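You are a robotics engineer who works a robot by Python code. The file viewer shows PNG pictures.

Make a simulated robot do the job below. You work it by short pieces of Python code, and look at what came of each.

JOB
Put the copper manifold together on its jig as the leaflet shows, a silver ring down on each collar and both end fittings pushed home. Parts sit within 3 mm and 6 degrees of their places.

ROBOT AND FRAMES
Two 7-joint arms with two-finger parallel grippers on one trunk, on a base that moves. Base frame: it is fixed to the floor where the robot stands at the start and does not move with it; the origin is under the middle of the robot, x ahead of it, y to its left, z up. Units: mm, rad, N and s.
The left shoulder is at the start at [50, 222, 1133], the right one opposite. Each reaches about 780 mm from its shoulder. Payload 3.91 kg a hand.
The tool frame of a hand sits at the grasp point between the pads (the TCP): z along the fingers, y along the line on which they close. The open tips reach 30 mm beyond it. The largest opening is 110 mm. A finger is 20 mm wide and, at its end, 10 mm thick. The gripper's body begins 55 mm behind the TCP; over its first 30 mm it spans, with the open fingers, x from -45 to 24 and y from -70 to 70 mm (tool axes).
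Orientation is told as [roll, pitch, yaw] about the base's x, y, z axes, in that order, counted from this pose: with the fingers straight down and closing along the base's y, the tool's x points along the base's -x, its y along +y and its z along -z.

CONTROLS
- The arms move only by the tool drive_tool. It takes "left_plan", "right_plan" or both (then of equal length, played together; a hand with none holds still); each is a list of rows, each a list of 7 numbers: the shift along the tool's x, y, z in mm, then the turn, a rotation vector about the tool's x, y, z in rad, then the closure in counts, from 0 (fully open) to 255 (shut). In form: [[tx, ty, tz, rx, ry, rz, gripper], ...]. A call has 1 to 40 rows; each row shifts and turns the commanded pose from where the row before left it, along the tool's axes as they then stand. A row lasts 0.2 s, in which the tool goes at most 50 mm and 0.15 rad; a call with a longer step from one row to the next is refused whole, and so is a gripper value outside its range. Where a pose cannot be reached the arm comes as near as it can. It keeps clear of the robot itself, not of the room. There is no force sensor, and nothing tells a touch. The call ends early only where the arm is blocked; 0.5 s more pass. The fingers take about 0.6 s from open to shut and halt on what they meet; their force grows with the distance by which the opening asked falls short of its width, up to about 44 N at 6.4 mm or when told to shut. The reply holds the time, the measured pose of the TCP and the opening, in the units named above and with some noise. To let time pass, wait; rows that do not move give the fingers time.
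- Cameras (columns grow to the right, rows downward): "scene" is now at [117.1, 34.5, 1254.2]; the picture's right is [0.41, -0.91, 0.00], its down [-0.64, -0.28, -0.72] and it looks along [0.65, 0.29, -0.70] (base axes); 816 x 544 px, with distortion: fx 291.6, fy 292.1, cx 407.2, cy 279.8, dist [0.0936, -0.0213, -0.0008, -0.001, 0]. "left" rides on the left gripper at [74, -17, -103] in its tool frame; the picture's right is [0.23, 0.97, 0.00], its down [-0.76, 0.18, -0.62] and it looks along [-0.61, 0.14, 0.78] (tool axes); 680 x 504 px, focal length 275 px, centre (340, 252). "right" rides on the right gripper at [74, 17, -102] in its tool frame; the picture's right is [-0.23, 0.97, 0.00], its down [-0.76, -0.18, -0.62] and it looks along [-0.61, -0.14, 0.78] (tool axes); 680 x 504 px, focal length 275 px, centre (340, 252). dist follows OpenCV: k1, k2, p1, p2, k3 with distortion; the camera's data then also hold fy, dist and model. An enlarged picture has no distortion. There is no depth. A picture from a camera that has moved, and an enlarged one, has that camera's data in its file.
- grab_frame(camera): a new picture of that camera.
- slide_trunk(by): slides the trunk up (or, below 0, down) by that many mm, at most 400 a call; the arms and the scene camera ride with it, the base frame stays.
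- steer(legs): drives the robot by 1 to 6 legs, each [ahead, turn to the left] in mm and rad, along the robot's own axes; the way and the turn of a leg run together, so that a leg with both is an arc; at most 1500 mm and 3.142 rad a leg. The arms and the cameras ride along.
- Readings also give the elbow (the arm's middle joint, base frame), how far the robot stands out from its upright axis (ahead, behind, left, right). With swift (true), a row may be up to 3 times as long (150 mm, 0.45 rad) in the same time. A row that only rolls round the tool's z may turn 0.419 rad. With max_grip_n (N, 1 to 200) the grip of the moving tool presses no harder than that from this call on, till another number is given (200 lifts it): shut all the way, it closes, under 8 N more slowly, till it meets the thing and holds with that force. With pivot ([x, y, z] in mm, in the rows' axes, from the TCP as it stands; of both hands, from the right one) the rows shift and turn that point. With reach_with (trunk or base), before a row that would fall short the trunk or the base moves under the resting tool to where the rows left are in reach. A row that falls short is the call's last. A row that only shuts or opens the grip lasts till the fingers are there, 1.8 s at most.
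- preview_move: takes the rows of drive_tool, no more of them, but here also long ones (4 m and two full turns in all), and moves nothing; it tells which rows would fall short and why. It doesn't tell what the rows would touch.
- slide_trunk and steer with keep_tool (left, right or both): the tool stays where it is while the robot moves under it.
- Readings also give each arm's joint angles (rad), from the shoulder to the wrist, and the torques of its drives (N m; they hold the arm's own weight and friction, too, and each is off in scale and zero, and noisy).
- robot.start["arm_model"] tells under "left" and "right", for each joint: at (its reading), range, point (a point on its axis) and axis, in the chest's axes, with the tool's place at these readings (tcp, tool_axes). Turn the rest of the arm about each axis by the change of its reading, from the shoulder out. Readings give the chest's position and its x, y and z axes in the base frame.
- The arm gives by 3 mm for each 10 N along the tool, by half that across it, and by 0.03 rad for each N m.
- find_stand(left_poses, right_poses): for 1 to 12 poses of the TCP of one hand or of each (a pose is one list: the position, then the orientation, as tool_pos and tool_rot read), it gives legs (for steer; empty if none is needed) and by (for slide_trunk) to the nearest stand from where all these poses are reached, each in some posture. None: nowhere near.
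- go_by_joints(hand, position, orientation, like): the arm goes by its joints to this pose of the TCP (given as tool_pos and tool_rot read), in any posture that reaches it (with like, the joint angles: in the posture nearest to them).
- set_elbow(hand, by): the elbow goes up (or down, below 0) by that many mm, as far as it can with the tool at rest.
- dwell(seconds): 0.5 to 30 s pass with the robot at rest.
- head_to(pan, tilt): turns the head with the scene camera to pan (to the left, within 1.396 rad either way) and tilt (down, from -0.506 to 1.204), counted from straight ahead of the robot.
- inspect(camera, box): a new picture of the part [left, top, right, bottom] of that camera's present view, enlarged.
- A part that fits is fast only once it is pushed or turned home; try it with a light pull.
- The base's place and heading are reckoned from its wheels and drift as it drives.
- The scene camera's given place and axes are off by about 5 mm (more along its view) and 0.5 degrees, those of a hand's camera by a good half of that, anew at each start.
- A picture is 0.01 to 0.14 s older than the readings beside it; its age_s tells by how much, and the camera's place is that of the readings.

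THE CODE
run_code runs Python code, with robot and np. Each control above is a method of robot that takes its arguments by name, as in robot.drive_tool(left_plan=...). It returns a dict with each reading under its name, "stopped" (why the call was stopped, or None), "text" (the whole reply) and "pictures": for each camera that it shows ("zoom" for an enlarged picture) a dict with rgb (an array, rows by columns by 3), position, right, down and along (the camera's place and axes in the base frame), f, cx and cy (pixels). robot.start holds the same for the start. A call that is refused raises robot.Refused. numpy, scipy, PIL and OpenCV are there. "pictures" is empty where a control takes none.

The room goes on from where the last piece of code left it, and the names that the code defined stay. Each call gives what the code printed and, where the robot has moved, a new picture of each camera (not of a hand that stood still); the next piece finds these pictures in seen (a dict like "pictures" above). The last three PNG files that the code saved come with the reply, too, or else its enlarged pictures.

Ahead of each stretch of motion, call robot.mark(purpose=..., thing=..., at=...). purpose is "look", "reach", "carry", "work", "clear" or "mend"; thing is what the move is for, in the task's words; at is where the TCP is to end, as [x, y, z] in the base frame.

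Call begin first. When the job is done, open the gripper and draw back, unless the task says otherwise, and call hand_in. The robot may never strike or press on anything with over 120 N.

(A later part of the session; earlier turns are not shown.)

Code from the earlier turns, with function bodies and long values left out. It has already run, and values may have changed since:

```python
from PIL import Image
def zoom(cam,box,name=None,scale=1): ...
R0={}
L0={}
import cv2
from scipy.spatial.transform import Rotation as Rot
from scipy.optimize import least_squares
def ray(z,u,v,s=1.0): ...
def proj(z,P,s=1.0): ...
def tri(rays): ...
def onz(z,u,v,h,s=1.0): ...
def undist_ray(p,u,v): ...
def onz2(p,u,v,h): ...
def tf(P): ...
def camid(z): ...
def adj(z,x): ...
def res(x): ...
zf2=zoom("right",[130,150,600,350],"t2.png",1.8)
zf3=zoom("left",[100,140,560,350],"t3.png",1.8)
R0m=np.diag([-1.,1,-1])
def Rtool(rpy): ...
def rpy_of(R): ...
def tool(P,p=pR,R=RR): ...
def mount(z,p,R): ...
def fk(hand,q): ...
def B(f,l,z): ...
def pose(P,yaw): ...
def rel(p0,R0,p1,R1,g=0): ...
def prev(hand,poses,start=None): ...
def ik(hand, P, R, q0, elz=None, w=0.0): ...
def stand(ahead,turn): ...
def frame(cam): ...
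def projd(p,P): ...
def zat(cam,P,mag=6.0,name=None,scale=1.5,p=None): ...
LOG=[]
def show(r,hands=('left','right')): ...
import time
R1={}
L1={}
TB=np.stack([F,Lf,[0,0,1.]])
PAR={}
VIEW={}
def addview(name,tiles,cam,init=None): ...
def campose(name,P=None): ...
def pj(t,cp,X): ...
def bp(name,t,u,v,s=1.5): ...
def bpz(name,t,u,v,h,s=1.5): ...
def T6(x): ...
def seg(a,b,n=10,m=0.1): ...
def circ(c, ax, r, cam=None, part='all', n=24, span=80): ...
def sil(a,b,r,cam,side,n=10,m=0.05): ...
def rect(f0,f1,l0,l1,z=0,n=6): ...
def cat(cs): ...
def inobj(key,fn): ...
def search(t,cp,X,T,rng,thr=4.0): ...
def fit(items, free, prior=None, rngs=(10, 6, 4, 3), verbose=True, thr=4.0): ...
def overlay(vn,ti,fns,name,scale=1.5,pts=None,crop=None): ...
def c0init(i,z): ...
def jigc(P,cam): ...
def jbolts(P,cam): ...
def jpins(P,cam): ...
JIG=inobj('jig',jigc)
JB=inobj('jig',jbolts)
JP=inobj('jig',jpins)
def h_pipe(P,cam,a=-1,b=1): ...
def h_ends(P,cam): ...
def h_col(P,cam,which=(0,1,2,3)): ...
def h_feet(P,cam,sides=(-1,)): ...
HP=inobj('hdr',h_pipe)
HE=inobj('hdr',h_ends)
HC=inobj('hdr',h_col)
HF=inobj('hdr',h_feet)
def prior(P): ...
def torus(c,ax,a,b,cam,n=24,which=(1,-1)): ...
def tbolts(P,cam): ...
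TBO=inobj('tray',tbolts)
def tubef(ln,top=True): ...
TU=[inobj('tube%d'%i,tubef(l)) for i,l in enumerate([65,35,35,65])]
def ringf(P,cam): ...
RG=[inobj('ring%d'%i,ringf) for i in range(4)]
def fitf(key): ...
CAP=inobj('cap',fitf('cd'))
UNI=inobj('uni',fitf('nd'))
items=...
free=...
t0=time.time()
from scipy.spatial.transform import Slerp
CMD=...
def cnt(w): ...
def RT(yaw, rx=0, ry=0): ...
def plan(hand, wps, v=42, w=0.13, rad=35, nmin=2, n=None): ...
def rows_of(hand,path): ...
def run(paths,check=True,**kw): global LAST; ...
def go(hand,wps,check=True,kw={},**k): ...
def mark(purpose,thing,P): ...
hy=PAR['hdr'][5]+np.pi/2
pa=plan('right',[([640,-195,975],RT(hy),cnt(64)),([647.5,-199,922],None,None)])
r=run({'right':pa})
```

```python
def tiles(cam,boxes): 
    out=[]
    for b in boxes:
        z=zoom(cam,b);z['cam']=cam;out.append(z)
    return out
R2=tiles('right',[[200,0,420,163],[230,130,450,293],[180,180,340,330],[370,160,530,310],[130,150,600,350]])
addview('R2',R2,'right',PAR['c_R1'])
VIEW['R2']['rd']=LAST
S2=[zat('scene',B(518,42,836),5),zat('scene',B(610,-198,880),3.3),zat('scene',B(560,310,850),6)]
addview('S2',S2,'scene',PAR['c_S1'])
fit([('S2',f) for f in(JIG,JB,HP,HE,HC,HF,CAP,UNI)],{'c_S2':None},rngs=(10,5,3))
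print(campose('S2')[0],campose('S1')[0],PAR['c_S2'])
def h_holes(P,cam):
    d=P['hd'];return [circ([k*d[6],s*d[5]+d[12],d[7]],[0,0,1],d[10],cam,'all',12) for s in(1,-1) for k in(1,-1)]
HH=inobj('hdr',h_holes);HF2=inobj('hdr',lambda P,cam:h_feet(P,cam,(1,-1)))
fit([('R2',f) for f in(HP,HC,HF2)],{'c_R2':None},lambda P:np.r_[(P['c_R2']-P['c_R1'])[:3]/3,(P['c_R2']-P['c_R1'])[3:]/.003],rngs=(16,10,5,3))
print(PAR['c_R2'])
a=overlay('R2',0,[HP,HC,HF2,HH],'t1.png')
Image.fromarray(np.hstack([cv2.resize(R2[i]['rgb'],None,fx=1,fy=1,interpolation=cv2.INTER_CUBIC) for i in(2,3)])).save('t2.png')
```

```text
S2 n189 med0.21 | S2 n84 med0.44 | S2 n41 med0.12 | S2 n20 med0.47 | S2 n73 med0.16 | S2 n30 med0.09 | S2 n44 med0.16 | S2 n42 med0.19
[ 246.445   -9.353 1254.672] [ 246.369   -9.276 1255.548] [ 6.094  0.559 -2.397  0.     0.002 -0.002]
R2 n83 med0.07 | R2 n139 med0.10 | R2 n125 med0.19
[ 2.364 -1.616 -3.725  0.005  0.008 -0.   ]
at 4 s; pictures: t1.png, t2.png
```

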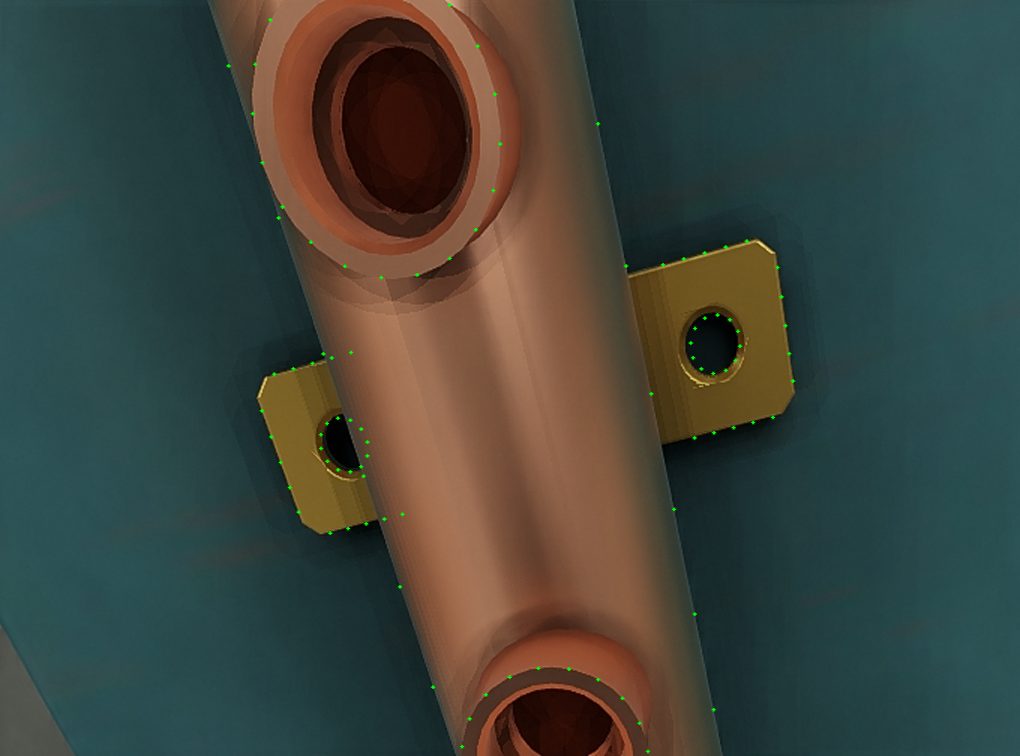

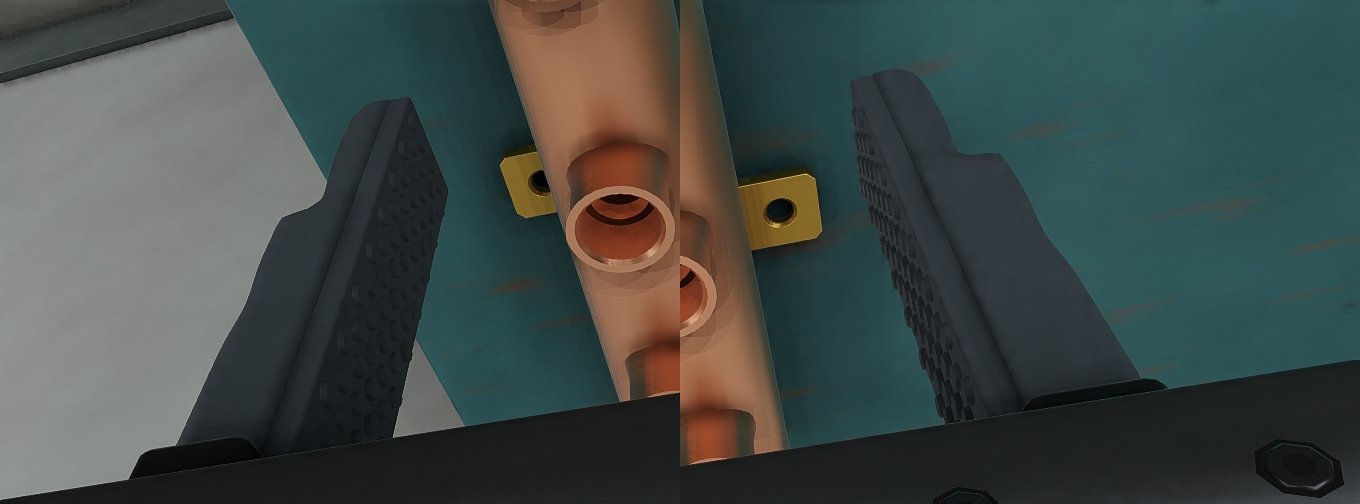

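```python
def nominal(pairs):
    ps=[];Rs=[]
    for z,p,R in pairs:
        ps.append(R.T@(z['position']-p));Rs.append(R.T@np.stack([z['right'],z['down'],z['along']],1))
    print(np.array(ps));return np.mean(ps,0),Rot.from_matrix(np.array(Rs)).mean().as_matrix()
def rd(r,h): return np.array(r[h+'_tool_pos']),Rtool(r[h+'_tool_rot'])
nR=nominal([(R0['jig'],*rd(robot.start,'right')),(R1['jig'],*rd(LOG[0],'right')),(R2[0],*rd(LOG[1],'right'))])
nL=nominal([(L0['jig'],*rd(robot.start,'left')),(L1['jig'],*rd(LOG[0],'left'))])
print(nR,nL)
Mn={'right':(np.array([74.,17,-102.4]),nR[1]),'left':(np.array([74.,-17,-102.6]),nL[1])}
gR=[(zf2,1.8,110,[('t+',1,822,258),('t-',1,821,341),('st',1,958,310),('t+',-1,291,369),('t-',-1,327,436),('st',-1,178,462),('s1',1,1050,582),('s2',1,792,619),('s2',-1,254,696),('s1',-1,62,723)]),
    (R2[2],1,63.6,[('t+',-1,409,98),('t-',-1,447,190),('st',-1,282,217)]),(R2[3],1,63.6,[('t+',1,172,80),('st',1,321,154)])]
gL=[(zf3,1.8,110,[('t+',-1,367,253),('t-',-1,367,338),('st',-1,207,310),('t+',1,925,371),('t-',1,885,438),('st',1,1040,467),('s1',-1,137,593),('s2',-1,416,633),('s2',1,991,718),('s1',1,1196,745)])]
def gpt(g,k,s,w):
    return {'t+':[g[0],s*(w/2+g[1]),30],'t-':[-g[0],s*(w/2+g[1]),30],'st':[g[2],s*(w/2+g[3]),g[4]],'s1':[g[5],s*g[6],g[8]],'s2':[g[5],s*g[7],g[8]]}[k]
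def mountpose(h,c): return Mn[h][0]+Mn[h][1]@c[:3],Mn[h][1]@Rot.from_rotvec(c[3:]).as_matrix()
def gres(x):
    r=[]
    for h,c,G in(('right',x[:6],gR),('left',x[6:12],gL)):
        cp=mountpose(h,c)
        for t,sc_,w,L in G:
            for k,s,u,v in L: r+=list((pj(t,cp,np.array(gpt(x[12:],k,s,w)))[0]-np.array([u,v])/sc_)/(1.0 if sc_>1 else 1.5))
        r+=list(c[:3]/3)
    r+=list((x[3:6]-[.005,.0067,.0003])/.0012)+list((x[9:12]-[.001,-.004,.0015])/.0015)
    return np.array(r)
s=least_squares(gres,np.r_[np.zeros(12),9,1,10,14,.7,22.8,46.2,25.4,-63.7])
print(s.x[:6],s.x[6:12],s.x[12:],np.abs(s.fun).max(),s.fun.std());print(np.sqrt(np.diag(np.linalg.inv(s.jac.T@s.jac))))
GG=s.x[12:].copy();MC={'right':s.x[:6].copy(),'left':s.x[6:12].copy()}
for h in MC: print(h,mountpose(h,MC[h])[0])
def toolpose(vn):
    h=VIEW[vn]['cam'];p,R=campose(vn);mp,mR=mountpose(h,MC[h]);Rt=R@mR.T;return p-Rt@mp,Rt
def tiltinfo(Rt): return Rot.from_matrix(Rt@R0m.T).as_euler('xyz')
for vn,rr in(('R0',robot.start),('R1',LOG[0]),('R2',LOG[1]),('L0',robot.start),('L1',LOG[0])):
    p,Rt=toolpose(vn);h=VIEW[vn]['cam'];print(vn,p,tiltinfo(Rt),'minus reading',p-TB@rd(rr,h)[0],Rot.from_matrix(Rt@(TB@rd(rr,h)[1]).T).as_rotvec())
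```

```text
[[  74.5     19.396 -103.719]
 [  71.843   17.652 -101.7  ]
 [  73.983   17.004 -103.134]]
[[  74.13   -15.748 -101.706]
 [  73.173  -16.678 -105.68 ]]
(array([  73.442,   18.017, -102.851]), array([[-0.228, -0.762, -0.606],
       [ 0.974, -0.179, -0.141],
       [-0.001, -0.623,  0.782]])) (array([  73.652,  -16.213, -103.693]), array([[ 0.227, -0.762, -0.607],
       [ 0.974,  0.179,  0.141],
       [ 0.001, -0.623,  0.782]]))
[-2.037  0.098 -2.019  0.005  0.007 -0.001] [-1.533  0.639  1.968 -0.    -0.003  0.003] [  9.281   0.925   8.668  15.376   2.119  23.063  45.857  25.115 -64.088] 4.623042336505108 1.07278599673631
[0.185 0.246 1.006 0.001 0.001 0.001 0.219 0.256 0.969 0.001 0.001 0.001 0.125 0.312 0.534 0.421 0.89  0.497 0.418 0.241 0.768]
right [  75.614   15.285 -104.039]
left [  71.971  -18.102 -101.459]
R0 [ 339.725  -36.452 1173.343] [-0.    -0.001 -0.209] minus reading [0.961 4.895 0.643] [ 0.    -0.001 -0.001]
R1 [ 468.391  -31.985 1173.117] [-0.   -0.   -0.13] minus reading [ 1.301  3.741 -1.183] [-0. -0. -0.]
R2 [ 647.064 -193.408  923.528] [-0.002 -0.001 -0.045] minus reading [-1.074  4.807  1.028] [ 0.    -0.001 -0.001]
L0 [ 379.108  342.55  1108.768] [ 0.    -0.001 -0.205] minus reading [ 0.3    3.364 -0.332] [-0.002 -0.     0.001]
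L1 [ 478.174  349.114 1108.641] [ 0.001 -0.    -0.127] minus reading [1.678 2.747 1.441] [-0.001  0.002  0.001]
at 4 s; pictures: none, as the robot has not moved
```

```python
OFF={'right':toolpose('R2')[0]-TB@CMD['right'][0],'left':np.array([.8,3.2,.6])}
print(OFF)
def gw(hand,wps,**k): return go(hand,[(np.array(P,float)-OFF[hand],R,G) for P,R,G in wps],**k)
def here(hand): return TB@CMD[hand][0]+OFF[hand]
def pw(hand,wps,**k): return plan(hand,[(np.array(P,float)-OFF[hand],R,G) for P,R,G in wps],**k)
def grip_rows(path,g,n=1): return path+[(path[-1][0],path[-1][1],g)]*n
def grip(hand,g,n=1,**kw): return run({hand:[(CMD[hand][0],CMD[hand][1],g)]*n},False,**kw)
mark('reach','header pipe',[647.5,-199,869])
pa=pw('right',[([647.5,-199,900],RT(hy+.002),cnt(56)),([647.5,-199,869],None,cnt(52))],v=20)
r=run({'right':grip_rows(pa,255)})
```

```text
{'right': array([-0.436,  5.592,  1.528]), 'left': array([0.8, 3.2, 0.6])}
right cmd [ 647.9 -204.6  867.5] meas-cmd [-0.7 -1.   0.9] [-0.002  0.002 -0.002] w 33.4 q [1.5, 0.36, -1.72, 1.18, -1.56, 1.39, -2.4] tq [14.39, 0.05, 4.88, 0.55, 0.09, 0.04, -0.06] el [ 418. -372. 1109.]
t 6.3 stopped None chest [128.2, 4.2, 1132.1]
at 6 s; pictures: scene, right
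```

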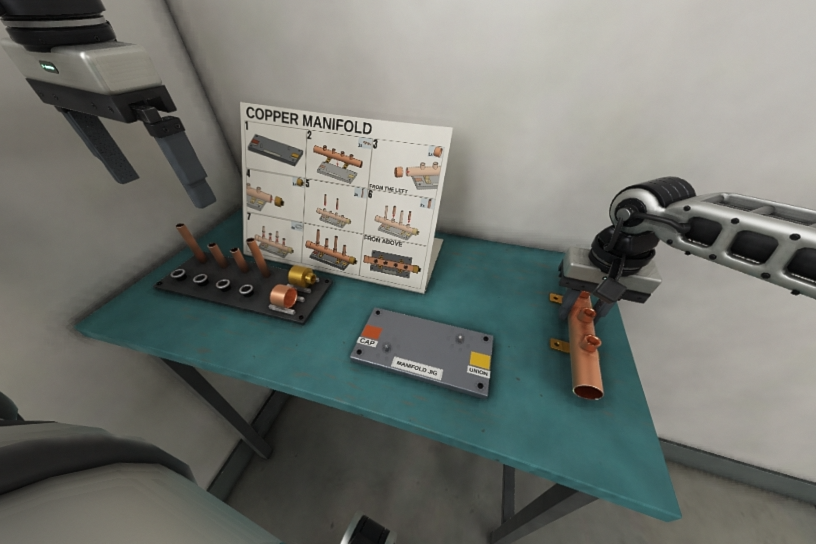

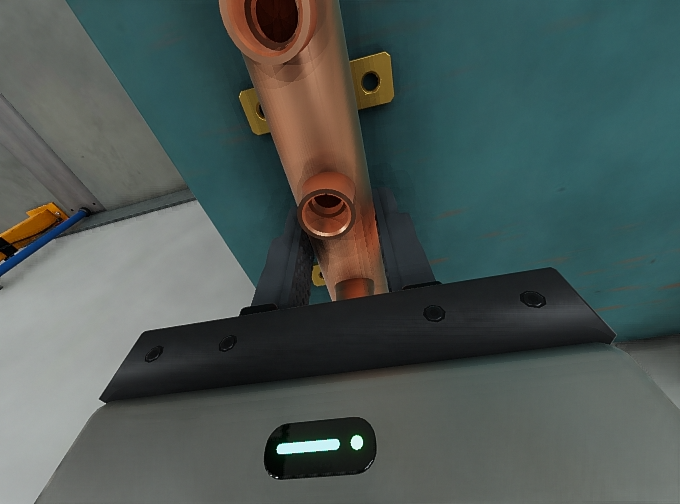

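```python
def handview(name,h,boxes):
    T=tiles(h,boxes);addview(name,T,h)
    # start from the commanded pose and the calibrated mount
    mp,mR=mountpose(h,MC[h]);Rt=TB@CMD[h][1];p=here(h)+Rt@mp;R=Rt@mR;v=VIEW[name]
    PAR['c_'+name]=np.r_[v['R'].T@(p-v['p']),Rot.from_matrix(v['R'].T@R).as_rotvec()];v['c0']=PAR['c_'+name].copy();v['cmd']=(TB@CMD[h][0],Rt);v['rd']=LAST
    return T
def cprior(name,sp=2.,sr=.003): return lambda P:np.r_[(P['c_'+name]-VIEW[name]['c0'])[:3]/sp,(P['c_'+name]-VIEW[name]['c0'])[3:]/sr]
def report(name):
    p,Rt=toolpose(name);v=VIEW[name];h=v['cam']
    print(name,'TCP',p.round(2),'rpy',tiltinfo(Rt).round(4),'minus cmd',(p-v['cmd'][0]).round(2),Rot.from_matrix(Rt@v['cmd'][1].T).as_rotvec().round(4),'minus reading',(p-TB@rd(v['rd'],h)[0]).round(2))
handview('R3','right',[[200,0,420,163],[230,130,450,293]])
S3=[zat('scene',B(518,42,836),5),zat('scene',B(590,-198,860),4.5)];addview('S3',S3,'scene',PAR['c_S2'])
hdr_start=PAR['hdr'].copy()
fit([('S3',f) for f in(JIG,JB)],{'c_S3':None},lambda P:np.r_[(P['c_S3']-P['c_S2'])[:3]/1,(P['c_S3']-P['c_S2'])[3:]/.001],rngs=(8,4))
fit([('R3',f) for f in(HP,HC,HF2)],{'c_R3':None},cprior('R3'),rngs=(16,10,5,3));report('R3')
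p,Rt=toolpose('R3');o,Rh=T6(PAR['hdr']);print('header in tool',Rt.T@(o-p),Rot.from_matrix(Rt.T@Rh).as_matrix().round(4))
HIN=(Rt.T@(o-p),Rt.T@Rh)
mark('carry','header pipe',[517.3,42,883.5])
r=gw('right',[([645,-198,935],None,None),([517.3,42,935],RT(-np.pi/2),None),([517.3,42,903],None,None)],v=35,w=0.13,rad=30)
```

```text
S3 n136 med0.24 | S3 n56 med0.43
R3 n20 med0.14 | R3 n31 med0.13 | R3 n37 med0.41
R3 TCP [ 647.68 -199.13  869.  ] rpy [-0.002  0.002 -0.044] minus cmd [-0.26  5.46  1.53] [-0.002  0.002 -0.002] minus reading [0.48 6.45 0.6 ]
header in tool [ 0.168  0.18  11.852] [[-0.    -1.     0.002]
 [-1.     0.    -0.002]
 [ 0.002 -0.002 -1.   ]]
right cmd [517.7  36.4 901.5] meas-cmd [-1.7 -1.1 -0.3] [-0.     0.001  0.007] w 33.4 q [1.61, -0.09, -1.75, 1.44, -1.51, 1.4, -0.19] tq [13.16, 0.48, 6.52, -0.53, -0.06, -0.13, -0.02] el [ 444. -238. 1139.]
t 10.7 stopped None chest [128.4, 4.3, 1132.4]
at 11 s; pictures: scene, right, 084_zoom.png, 086_zoom.png, 088_zoom.png
```

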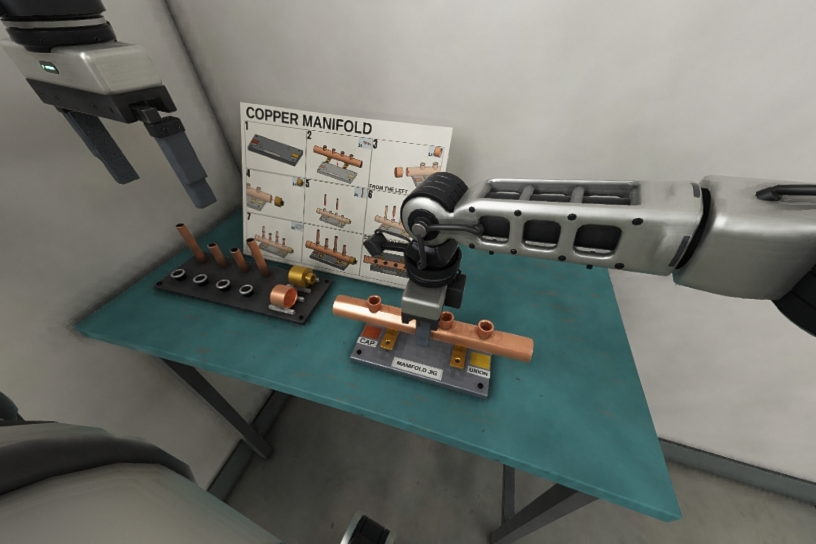

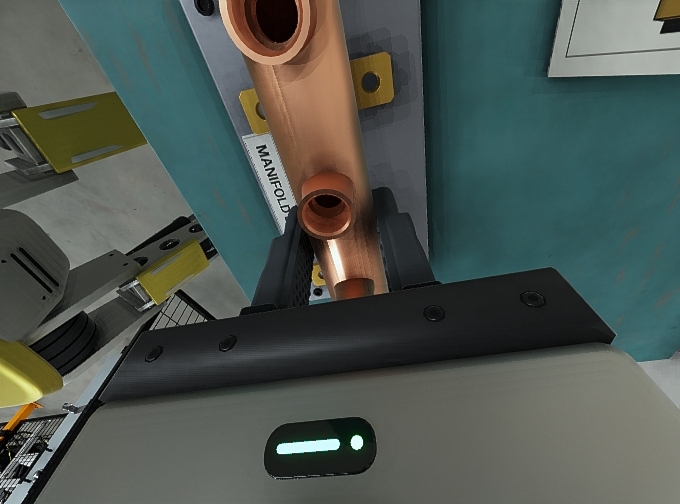

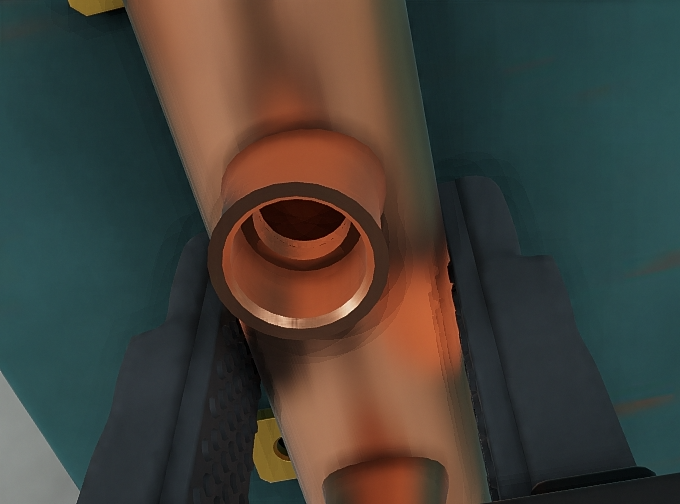

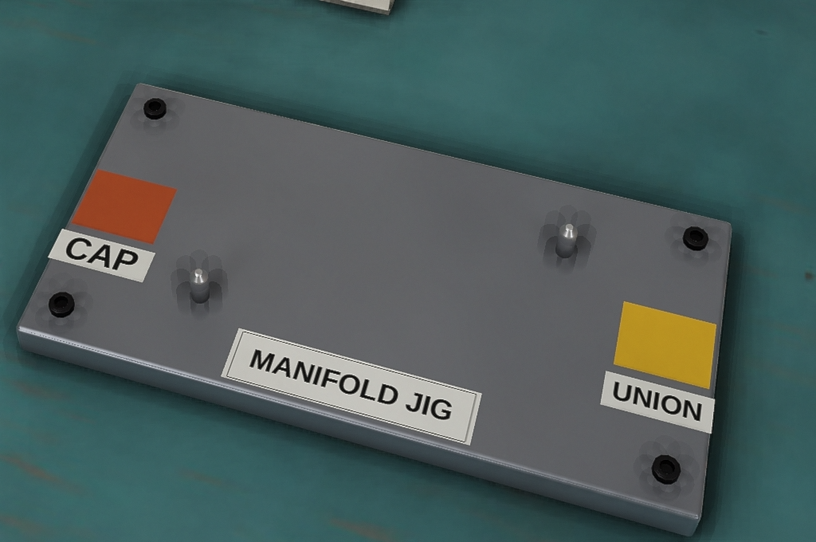

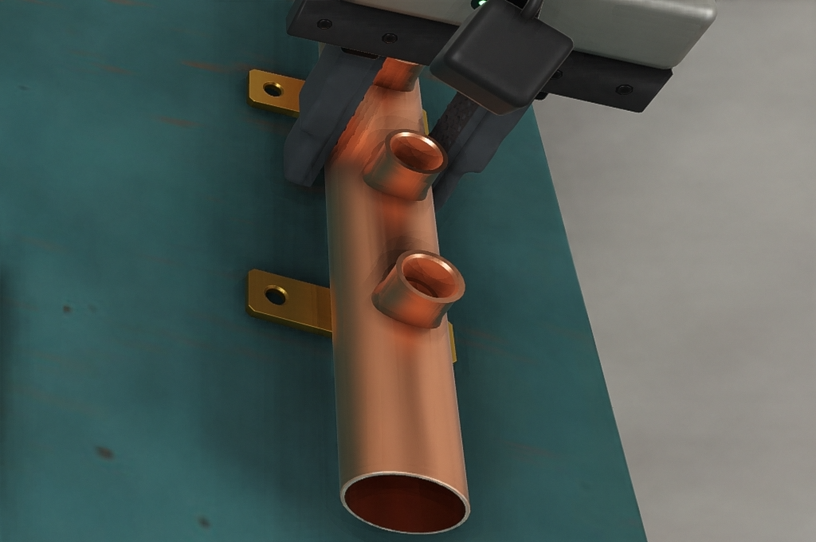

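```python
handview('R4','right',[[180,0,400,163],[230,130,450,293],[240,200,380,304]])
def sceneview(name,specs,ref):
    p=frame('scene');T=[zat('scene',TB.T@np.array(P,float),m,p=p) for P,m in specs];addview(name,T,'scene')
    rp,rR=campose(ref);v=VIEW[name]
    PAR['c_'+name]=np.r_[v['R'].T@(rp-v['p']),Rot.from_matrix(v['R'].T@rR).as_rotvec()];v['c0']=PAR['c_'+name].copy();v['rd']=LAST
    return T
sceneview('S4',[((505,42,850),5),((518,120,880),6),((518,-40,880),6),((560,310,850),6)],'S2')
PAR['hd'][12]=0;PAR['hd'][[0,13]]=148.35
PAR['hdr']=np.array([516.3,41.5,890.5,0,0,0.005])
def jvis(P,cam):
    d=P['jd'];cs=[]
    for s in(1,-1): cs+=rect(d[3],d[4],s*d[5],s*d[6])
    return cs+rect(d[7],d[8],-d[9],d[9],n=10)
JV=inobj('jig',jvis)
fit([('S4',f) for f in(JV,JB,CAP,UNI,TBO)],{'c_S4':None},cprior('S4',1,.001),rngs=(8,4,3));print(campose('S4')[0],campose('S2')[0])
HFn=inobj('hdr',lambda P,cam:h_feet(P,cam,(-1,)))
fit([('S4',f) for f in(HP,HE,HC,HFn)],{'hdr':None},rngs=(14,8,4,3));print(PAR['hdr'])
fit([('R4',f) for f in(JV,JB,HP,HC,HF2)],{'c_R4':None},cprior('R4'),rngs=(16,10,5,3));report('R4')
fit([('R4',f) for f in(JV,JB,HP,HC,HF2)]+[('S4',f) for f in(HP,HE,HC,HFn)],{'c_R4':None,'hdr':None},cprior('R4',5,.01),rngs=(5,3));report('R4');print(PAR['hdr'])
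def pins():
    o,R=T6(PAR['jig']);d=PAR['jd'];return [o+R@[-s*d[14],s*d[15],12.5] for s in(1,-1)]
a=overlay('S4',0,[JV,JB,HP,HC,HFn,HH],'t1.png',pts=pins());a=overlay('R4',0,[JV,JB,HP,HC,HF2,HH],'t2.png',pts=pins())
```

```text
S4 n167 med0.28 | S4 n77 med0.69 | S4 n44 med0.18 | S4 n41 med0.29 | S4 n42 med0.45
[ 246.722   -9.199 1254.958] [ 246.445   -9.353 1254.672]
S4 n82 med0.12 | S4 n42 med0.72 | S4 n127 med0.19 | S4 n60 med0.37
[516.388  39.311 891.639  -0.002  -0.004   0.005]
R4 n72 med0.40 | R4 n24 med1.95 | R4 n22 med1.01 | R4 n21 med0.80 | R4 n30 med0.57
R4 TCP [516.55  41.45 902.33] rpy [ 0.002  0.007 -1.56 ] minus cmd [-1.19  5.05  0.86] [ 0.007 -0.002  0.011] minus reading [0.54 6.15 1.13]
R4 n73 med0.32 | R4 n22 med1.67 | R4 n21 med0.93 | R4 n24 med0.64 | R4 n30 med0.45 | S4 n83 med0.10 | S4 n42 med0.98 | S4 n127 med0.13 | S4 n60 med0.38
R4 TCP [516.66  41.47 902.33] rpy [ 0.002  0.007 -1.56 ] minus cmd [-1.08  5.07  0.86] [ 0.007 -0.002  0.011] minus reading [0.65 6.17 1.13]
[516.486  39.317 891.517  -0.002  -0.005   0.005]
at 11 s; pictures: t1.png, t2.png
```

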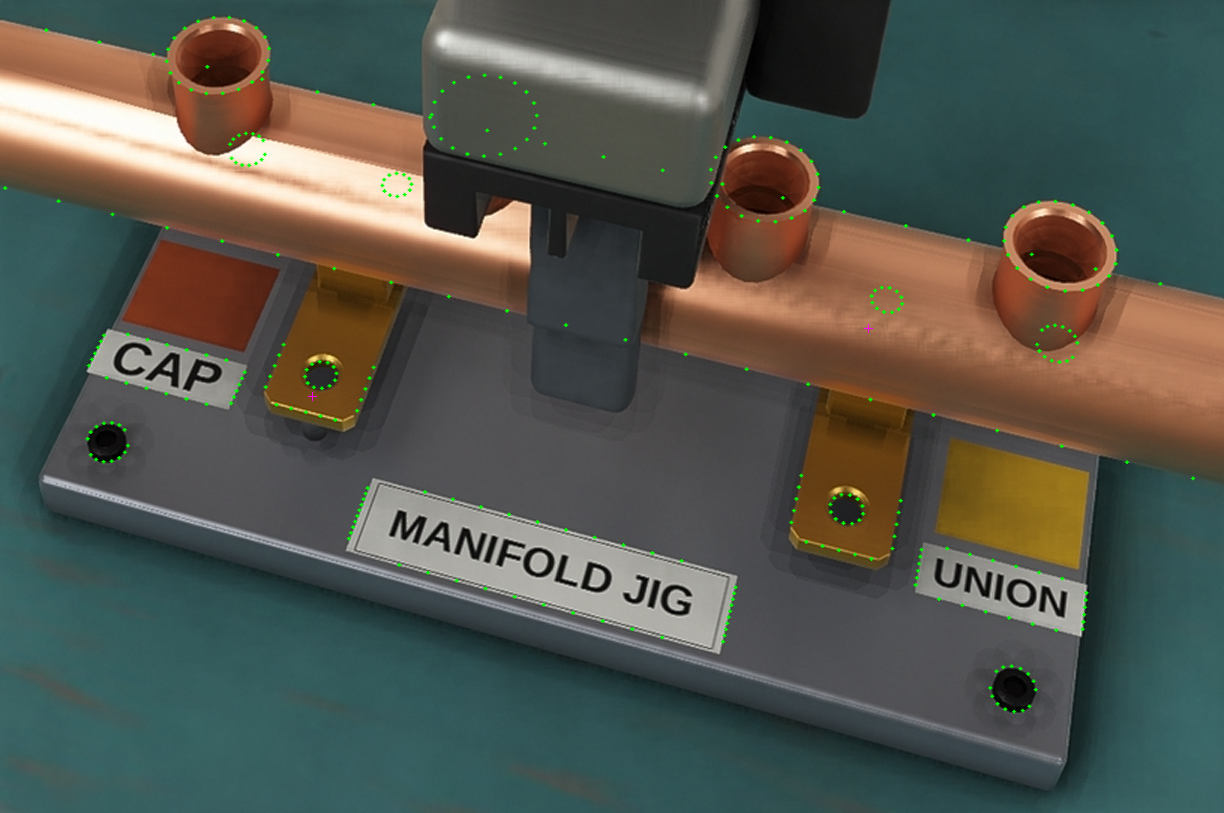

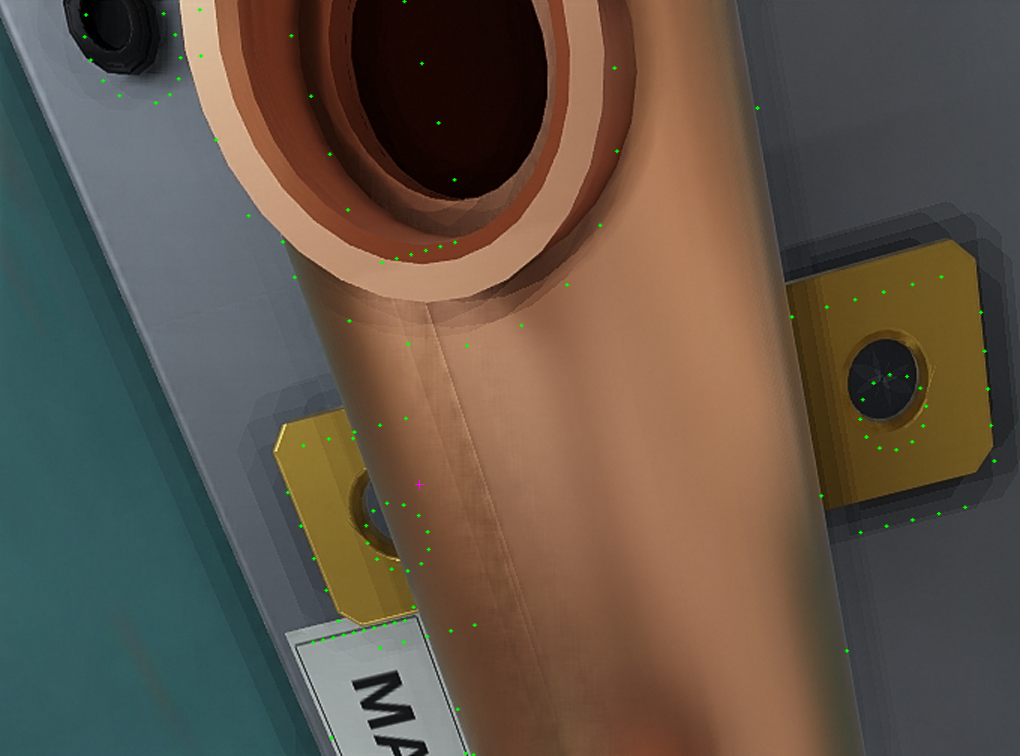

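```python
def set_tool(name,p,Rt):
    v=VIEW[name];h=v['cam'];mp,mR=mountpose(h,MC[h]);PAR['c_'+name]=np.r_[v['R'].T@(p+Rt@mp-v['p']),Rot.from_matrix(v['R'].T@Rt@mR).as_rotvec()];v['c0']=PAR['c_'+name].copy()
o,Rh=T6(PAR['hdr']);Rh2=Rh@Rot.from_euler('z',np.pi).as_matrix()
Rt=Rh2@HIN[1].T;set_tool('R4',o-Rt@HIN[0],Rt)
fit([('R4',f) for f in(HP,HC,HF2)],{'c_R4':None},cprior('R4'),rngs=(10,5,3));report('R4')
fit([('R4',f) for f in(JV,JB,HP,HC,HF2)]+[('S4',f) for f in(HP,HE,HC,HFn)],{'c_R4':None,'hdr':None},cprior('R4',5,.01),rngs=(8,5,3));report('R4');print(PAR['hdr'])
a=overlay('R4',0,[JV,JB,HP,HC,HF2,HH],'t1.png',1.0,pts=pins())
```

```text
R4 n25 med0.23 | R4 n44 med0.12 | R4 n46 med0.25
R4 TCP [516.23  39.17 903.36] rpy [ 0.002  0.    -1.567] minus cmd [-1.51  2.76  1.89] [ 0.    -0.002  0.003] minus reading [0.22 3.87 2.16]
R4 n54 med1.43 | R4 n30 med0.22 | R4 n25 med0.30 | R4 n44 med0.18 | R4 n46 med0.49 | S4 n83 med0.09 | S4 n42 med0.73 | S4 n127 med0.11 | S4 n60 med0.60
R4 TCP [516.51  39.24 903.03] rpy [ 0.003  0.004 -1.565] minus cmd [-1.23  2.84  1.55] [ 0.004 -0.003  0.006] minus reading [0.5  3.94 1.83]
[516.774  39.408 891.164   0.002  -0.005   0.007]
at 11 s; pictures: t1.png
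```

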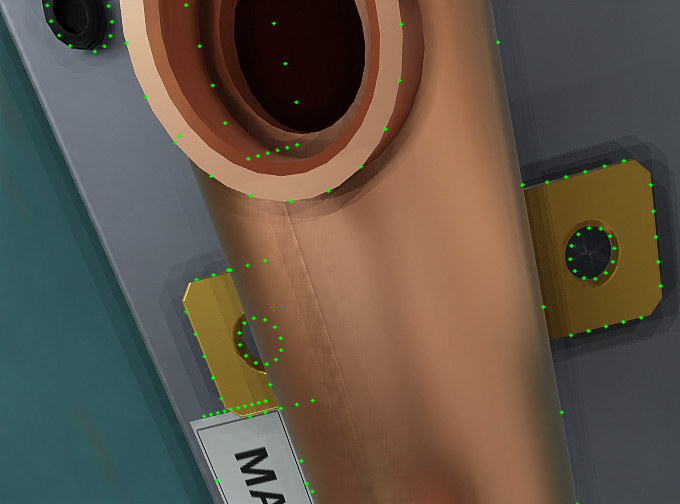

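```python
def dgo(hand,steps,drot=None,**k):
    # steps: cumulative table-frame offsets from the commanded pose
    p=TB@CMD[hand][0];R=CMD[hand][1]
    R2=R if drot is None else TB.T@Rot.from_rotvec(drot).as_matrix()@TB@R
    return go(hand,[(p+np.array(s,float),R2,None) for s in steps],**k)
r=dgo('right',[[.8,2.65,-3],[.8,2.65,-9.5]],drot=[0,.003,-.005],v=4,rad=3)
sceneview('S5',[((505,42,850),5),((518,120,880),6),((518,-40,880),6),((560,310,850),6)],'S4')
fit([('S5',f) for f in(JV,JB,CAP,UNI,TBO)],{'c_S5':None},cprior('S5',1,.001),rngs=(8,4,3))
PAR['hdr']=np.array([517.3,42,881.8,0,0,0.])
fit([('S5',f) for f in(HP,HE,HC,HFn)],{'hdr':None},rngs=(14,8,4,3));print(PAR['hdr'])
a=overlay('S5',0,[JV,HC,HFn],'t1.png',pts=pins())
```

```text
right cmd [518.5  39.1 892. ] meas-cmd [-1.9 -0.4  1.3] [ 0.002 -0.002  0.001] w 33.4 q [1.59, -0.11, -1.76, 1.42, -1.52, 1.39, -0.18] tq [12.51, 0.16, 6.63, -0.36, -0.09, -0.18, -0.04] el [ 445. -236. 1135.]
t 11.8 stopped None chest [128.4, 4.3, 1132.4]
S5 n167 med0.28 | S5 n75 med0.74 | S5 n44 med0.18 | S5 n41 med0.17 | S5 n42 med0.46
S5 n82 med0.26 | S5 n42 med0.54 | S5 n129 med1.65 | S5 n60 med1.05
[516.385  42.768 883.714  -0.002   0.039  -0.003]
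at 12 s; pictures: scene, right, t1.png
```

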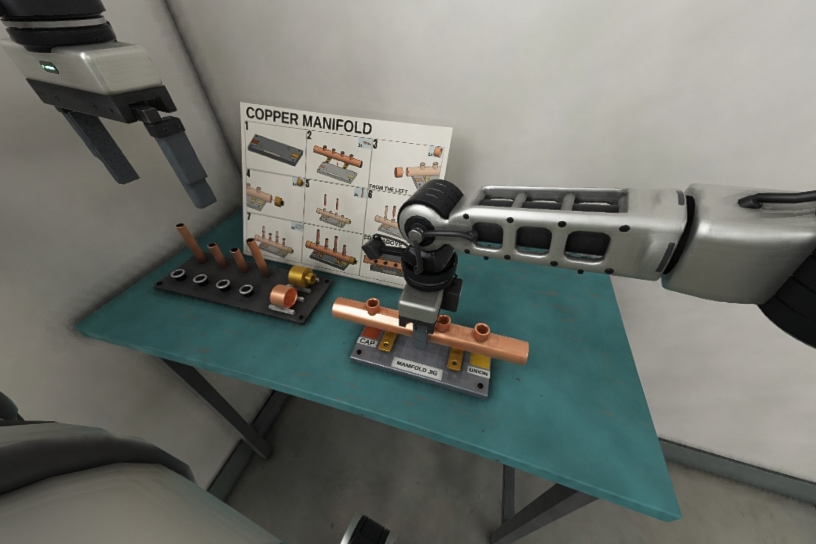

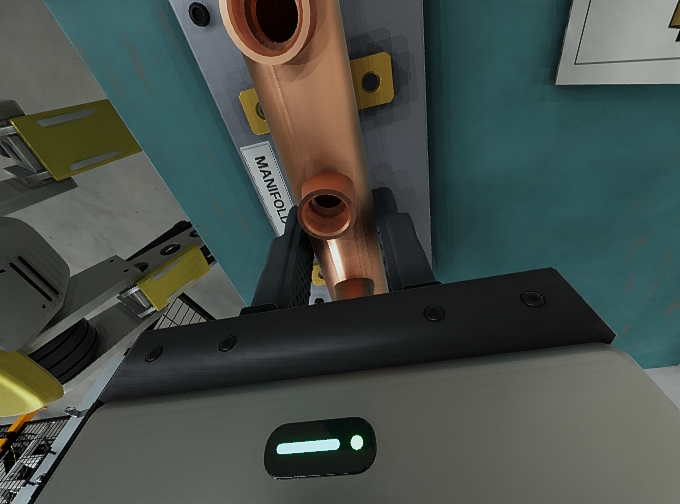

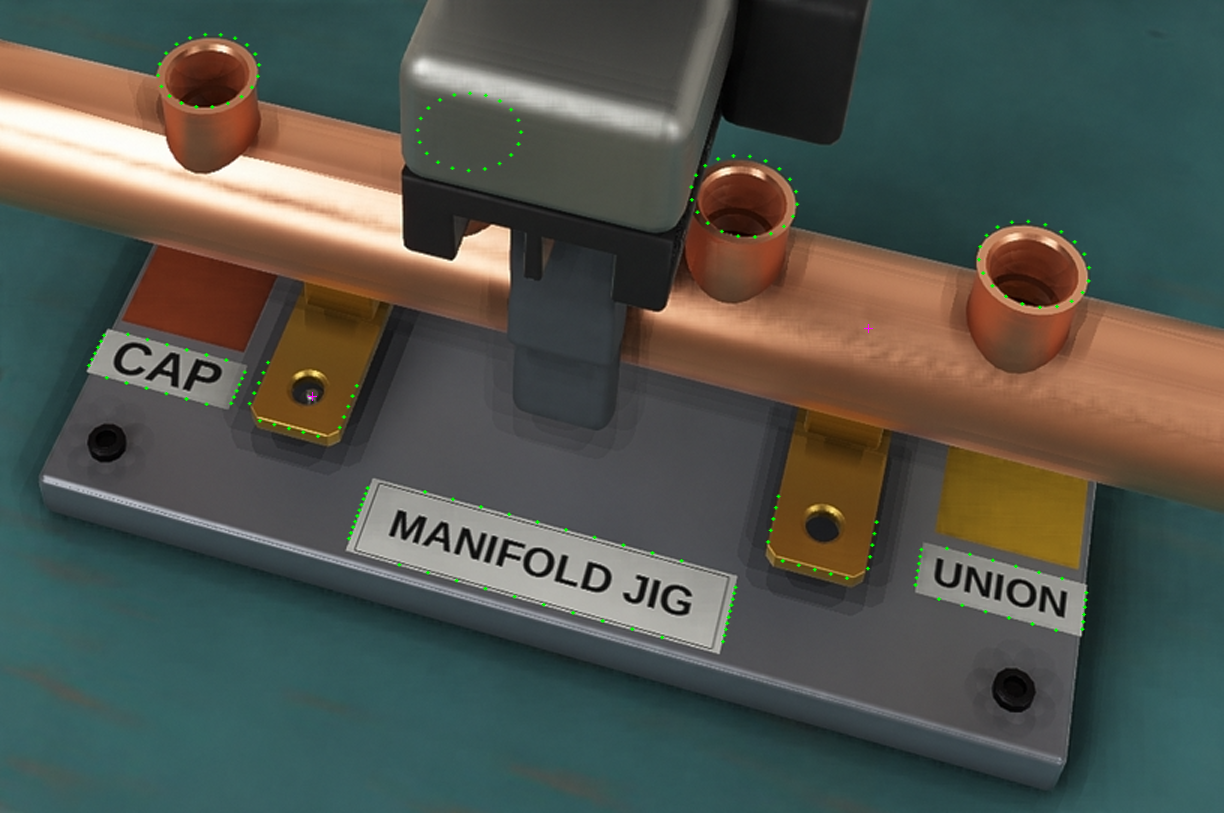

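```python
def h_col2(P,cam,which=(0,1,2,3)):
    d=P['hd'];cs=[]
    for i in which:
        c=np.array([0,(1.5-i)*d[2]+d[11],d[3]]);cs+=[circ(c,[0,0,1],d[4],cam,'far',12,85)]+[sil(c,c-[0,0,12],d[4],cam,k,4) for k in(1,-1)]
    return cs
HC2=inobj('hdr',h_col2)
for init in([517.,42.5,882,0,0,0],[516.5,42.7,883,0,0,0]):
    PAR['hdr']=np.array(init,float)
    fit([('S5',f) for f in(HP,HE,HC2,HFn)],{'hdr':[0,1,2,3,5]},rngs=(6,4,3));print(PAR['hdr'])
handview('R5','right',[[180,0,400,163],[230,130,450,293]])
o,Rh=T6(PAR['hdr']);Rt=Rh@Rot.from_euler('z',np.pi).as_matrix()@HIN[1].T;set_tool('R5',o-Rt@HIN[0],Rt)
a=overlay('S5',0,[JV,HC2,HFn,HP],None,1.0,pts=pins());b=overlay('R5',0,[JV,JB,HP,HC,HF2],None,542/504,pts=pins())
Image.fromarray(np.hstack([a,b])).save('t1.png')
```

```text
S5 n83 med0.16 | S5 n42 med0.73 | S5 n141 med0.38 | S5 n63 med0.29
[516.578  42.855 883.324  -0.002   0.     -0.003]
S5 n83 med0.16 | S5 n42 med0.73 | S5 n141 med0.38 | S5 n63 med0.29
[516.578  42.855 883.324  -0.002   0.     -0.003]
at 12 s; pictures: t1.png
```

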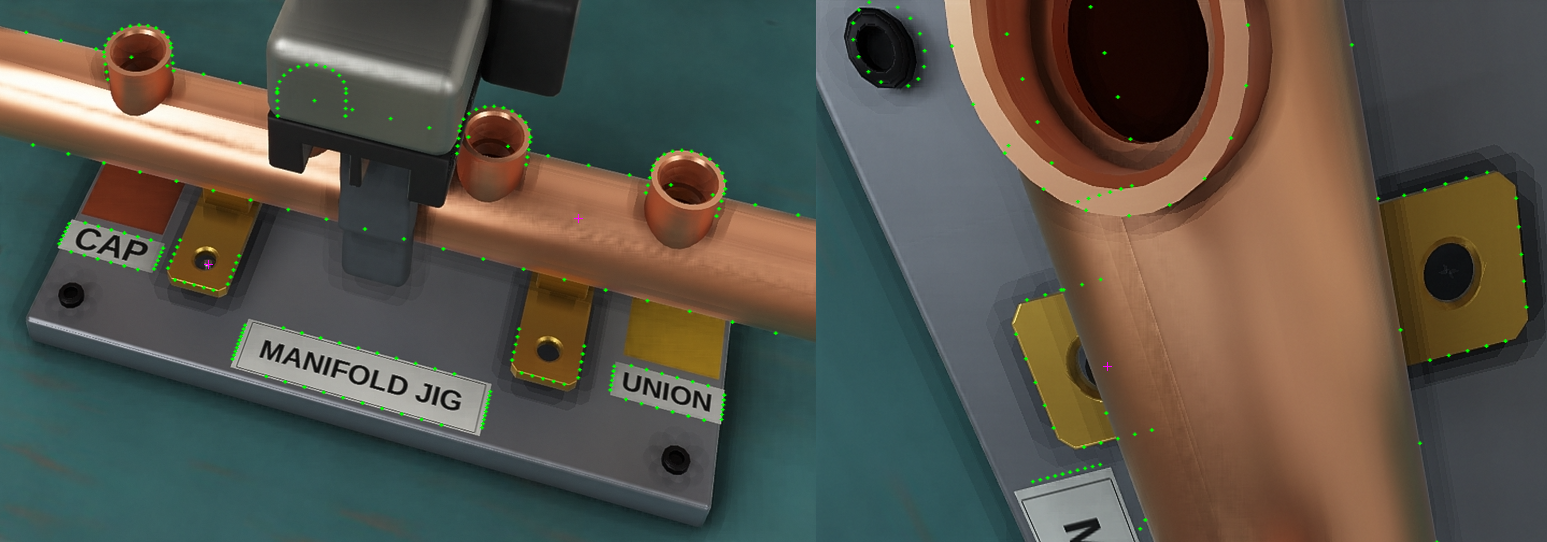

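```python
r=dgo('right',[[0,-.9,-3],[0,-.9,-12]],drot=[0,0,.002],v=4,rad=3)
sceneview('S6',[((505,42,850),5),((518,120,880),6),((518,-40,880),6),((560,310,850),6)],'S5')
fit([('S6',f) for f in(JV,JB,CAP,UNI,TBO)],{'c_S6':None},cprior('S6',1,.001),rngs=(8,4,3))
PAR['hdr']=np.array([517.3,42,871.6,0,0,0.])
fit([('S6',f) for f in(HP,HE,HC2,HFn)],{'hdr':[0,1,2,3,5]},rngs=(6,4,3));print(PAR['hdr'])
Image.fromarray(VIEW['S6']['tiles'][0]['rgb']).resize((1224,813),Image.LANCZOS).save('t1.png')
```

```text
right cmd [518.5  38.2 880. ] meas-cmd [-2.7 -0.9  2.2] [ 0.002 -0.002  0.001] w 33.4 q [1.57, -0.11, -1.78, 1.41, -1.53, 1.37, -0.18] tq [12.24, 0.1, 6.35, -0.3, -0.15, -0.18, -0.05] el [ 441. -237. 1128.]
t 13.1 stopped None chest [128.3, 4.2, 1132.4]
S6 n167 med0.26 | S6 n78 med0.72 | S6 n44 med0.16 | S6 n41 med0.25 | S6 n42 med0.47
S6 n82 med0.08 | S6 n42 med0.57 | S6 n141 med0.29 | S6 n60 med0.32
[517.047  41.951 871.947   0.001   0.     -0.001]
at 13 s; pictures: scene, right, t1.png
```

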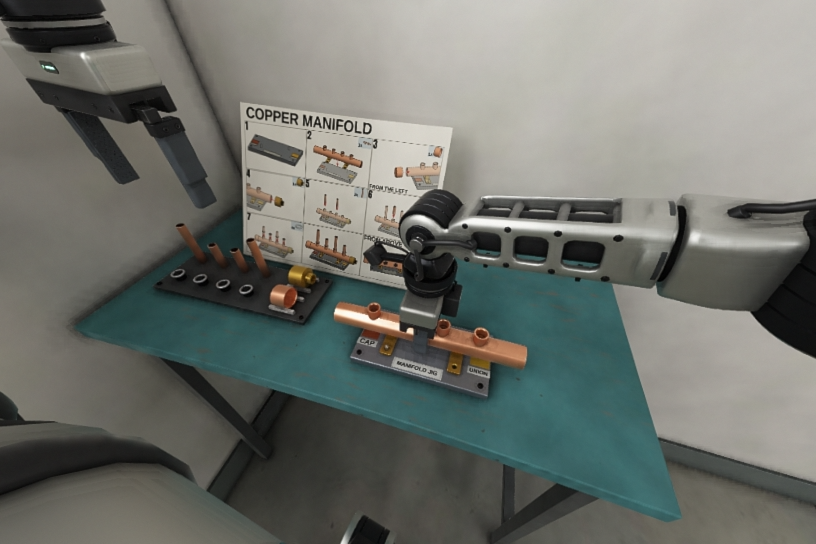

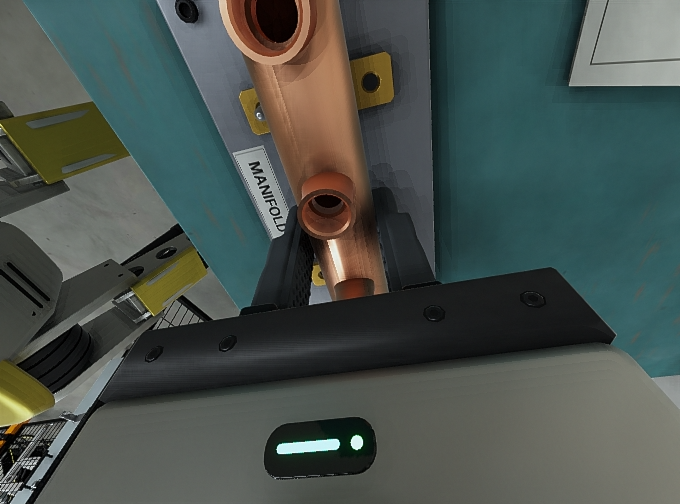

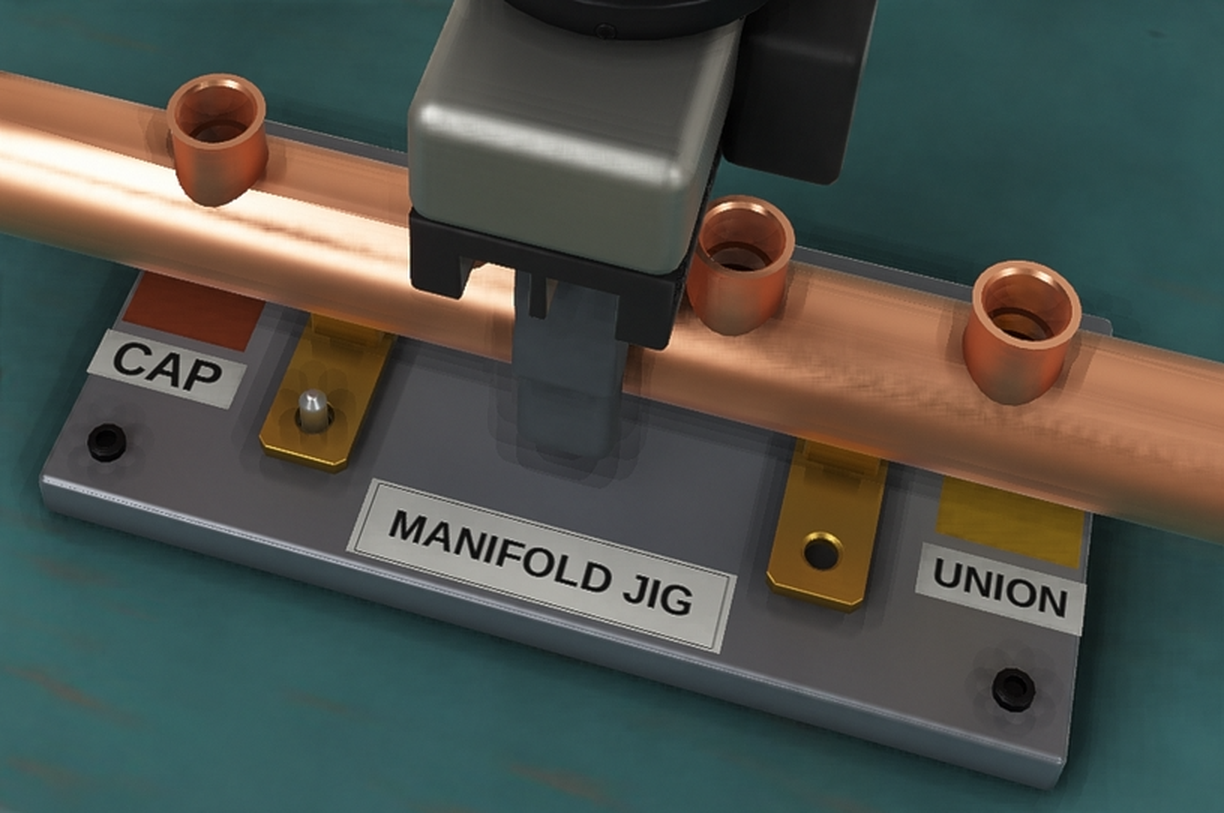

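```python
mark('work','header pipe',[517.3,42,882])
r=dgo('right',[[.5,0,-1.5]],nmin=2)
handview('R6','right',[[180,0,400,163],[230,130,450,293]])
OFF['right']=np.array([-1.5,3.5,2.5])
mark('clear','header pipe',[430,-340,1010])
p,R,g=CMD['right'];pa=[(p,R,cnt(56))]
CMD['right'][2]=cnt(56)
pa+=pw('right',[(here('right')+[0,0,85],None,cnt(70)),([430,-340,1010],None,0)],v=44,rad=45)
r=run({'right':pa})
sceneview('S7',[((505,42,850),5),((518,130,880),6),((518,-50,880),6),((560,310,850),6),((560,465,875),5.5)],'S6')
fit([('S7',f) for f in(JV,JB,CAP,UNI,TBO)],{'c_S7':None},cprior('S7',1,.001),rngs=(8,4,3))
PAR['hdr']=np.array([517.3,42,871.6,0,0,0.])
fit([('S7',f) for f in(HP,HE,HC2,HFn)],{'hdr':[0,1,2,3,5]},rngs=(6,4,3));print(PAR['hdr'])
Image.fromarray(np.hstack([overlay('S7',i,[HP,HE,HC2,HFn],None,1.0) for i in(1,2)])).save('t1.png')
```

```text
right cmd [519.   38.2 878.5] meas-cmd [-3.1 -0.9  3.5] [ 0.003 -0.002  0.001] w 33.4 q [1.57, -0.11, -1.78, 1.41, -1.53, 1.37, -0.19] tq [11.41, 0.27, 5.02, -0.81, -0.46, -0.6, 0.01] el [ 445. -235. 1127.]
t 13.8 stopped None chest [127.8, 3.9, 1132.5]
right cmd [ 431.5 -343.5 1007.5] meas-cmd [-0.5 -1.1  0.4] [ 0.    -0.004  0.004] w 109.5 q [1.82, 1.25, -1.61, 2.18, -1.4, 1.69, -0.77] tq [7.17, -2.57, 4.57, -1.18, 0.07, 0.01, -0.02] el [ 220. -535. 1162.]
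t 17.5 stopped None chest [127.9, 4.4, 1133.8]
S7 n160 med0.25 | S7 n86 med0.81 | S7 n88 med0.16 | S7 n64 med0.22 | S7 n56 med0.40
S7 n99 med0.09 | S7 n42 med0.63 | S7 n166 med0.20 | S7 n60 med0.29
[517.237  42.068 871.758   0.003   0.      0.002]
at 17 s; pictures: scene, right, t1.png
```

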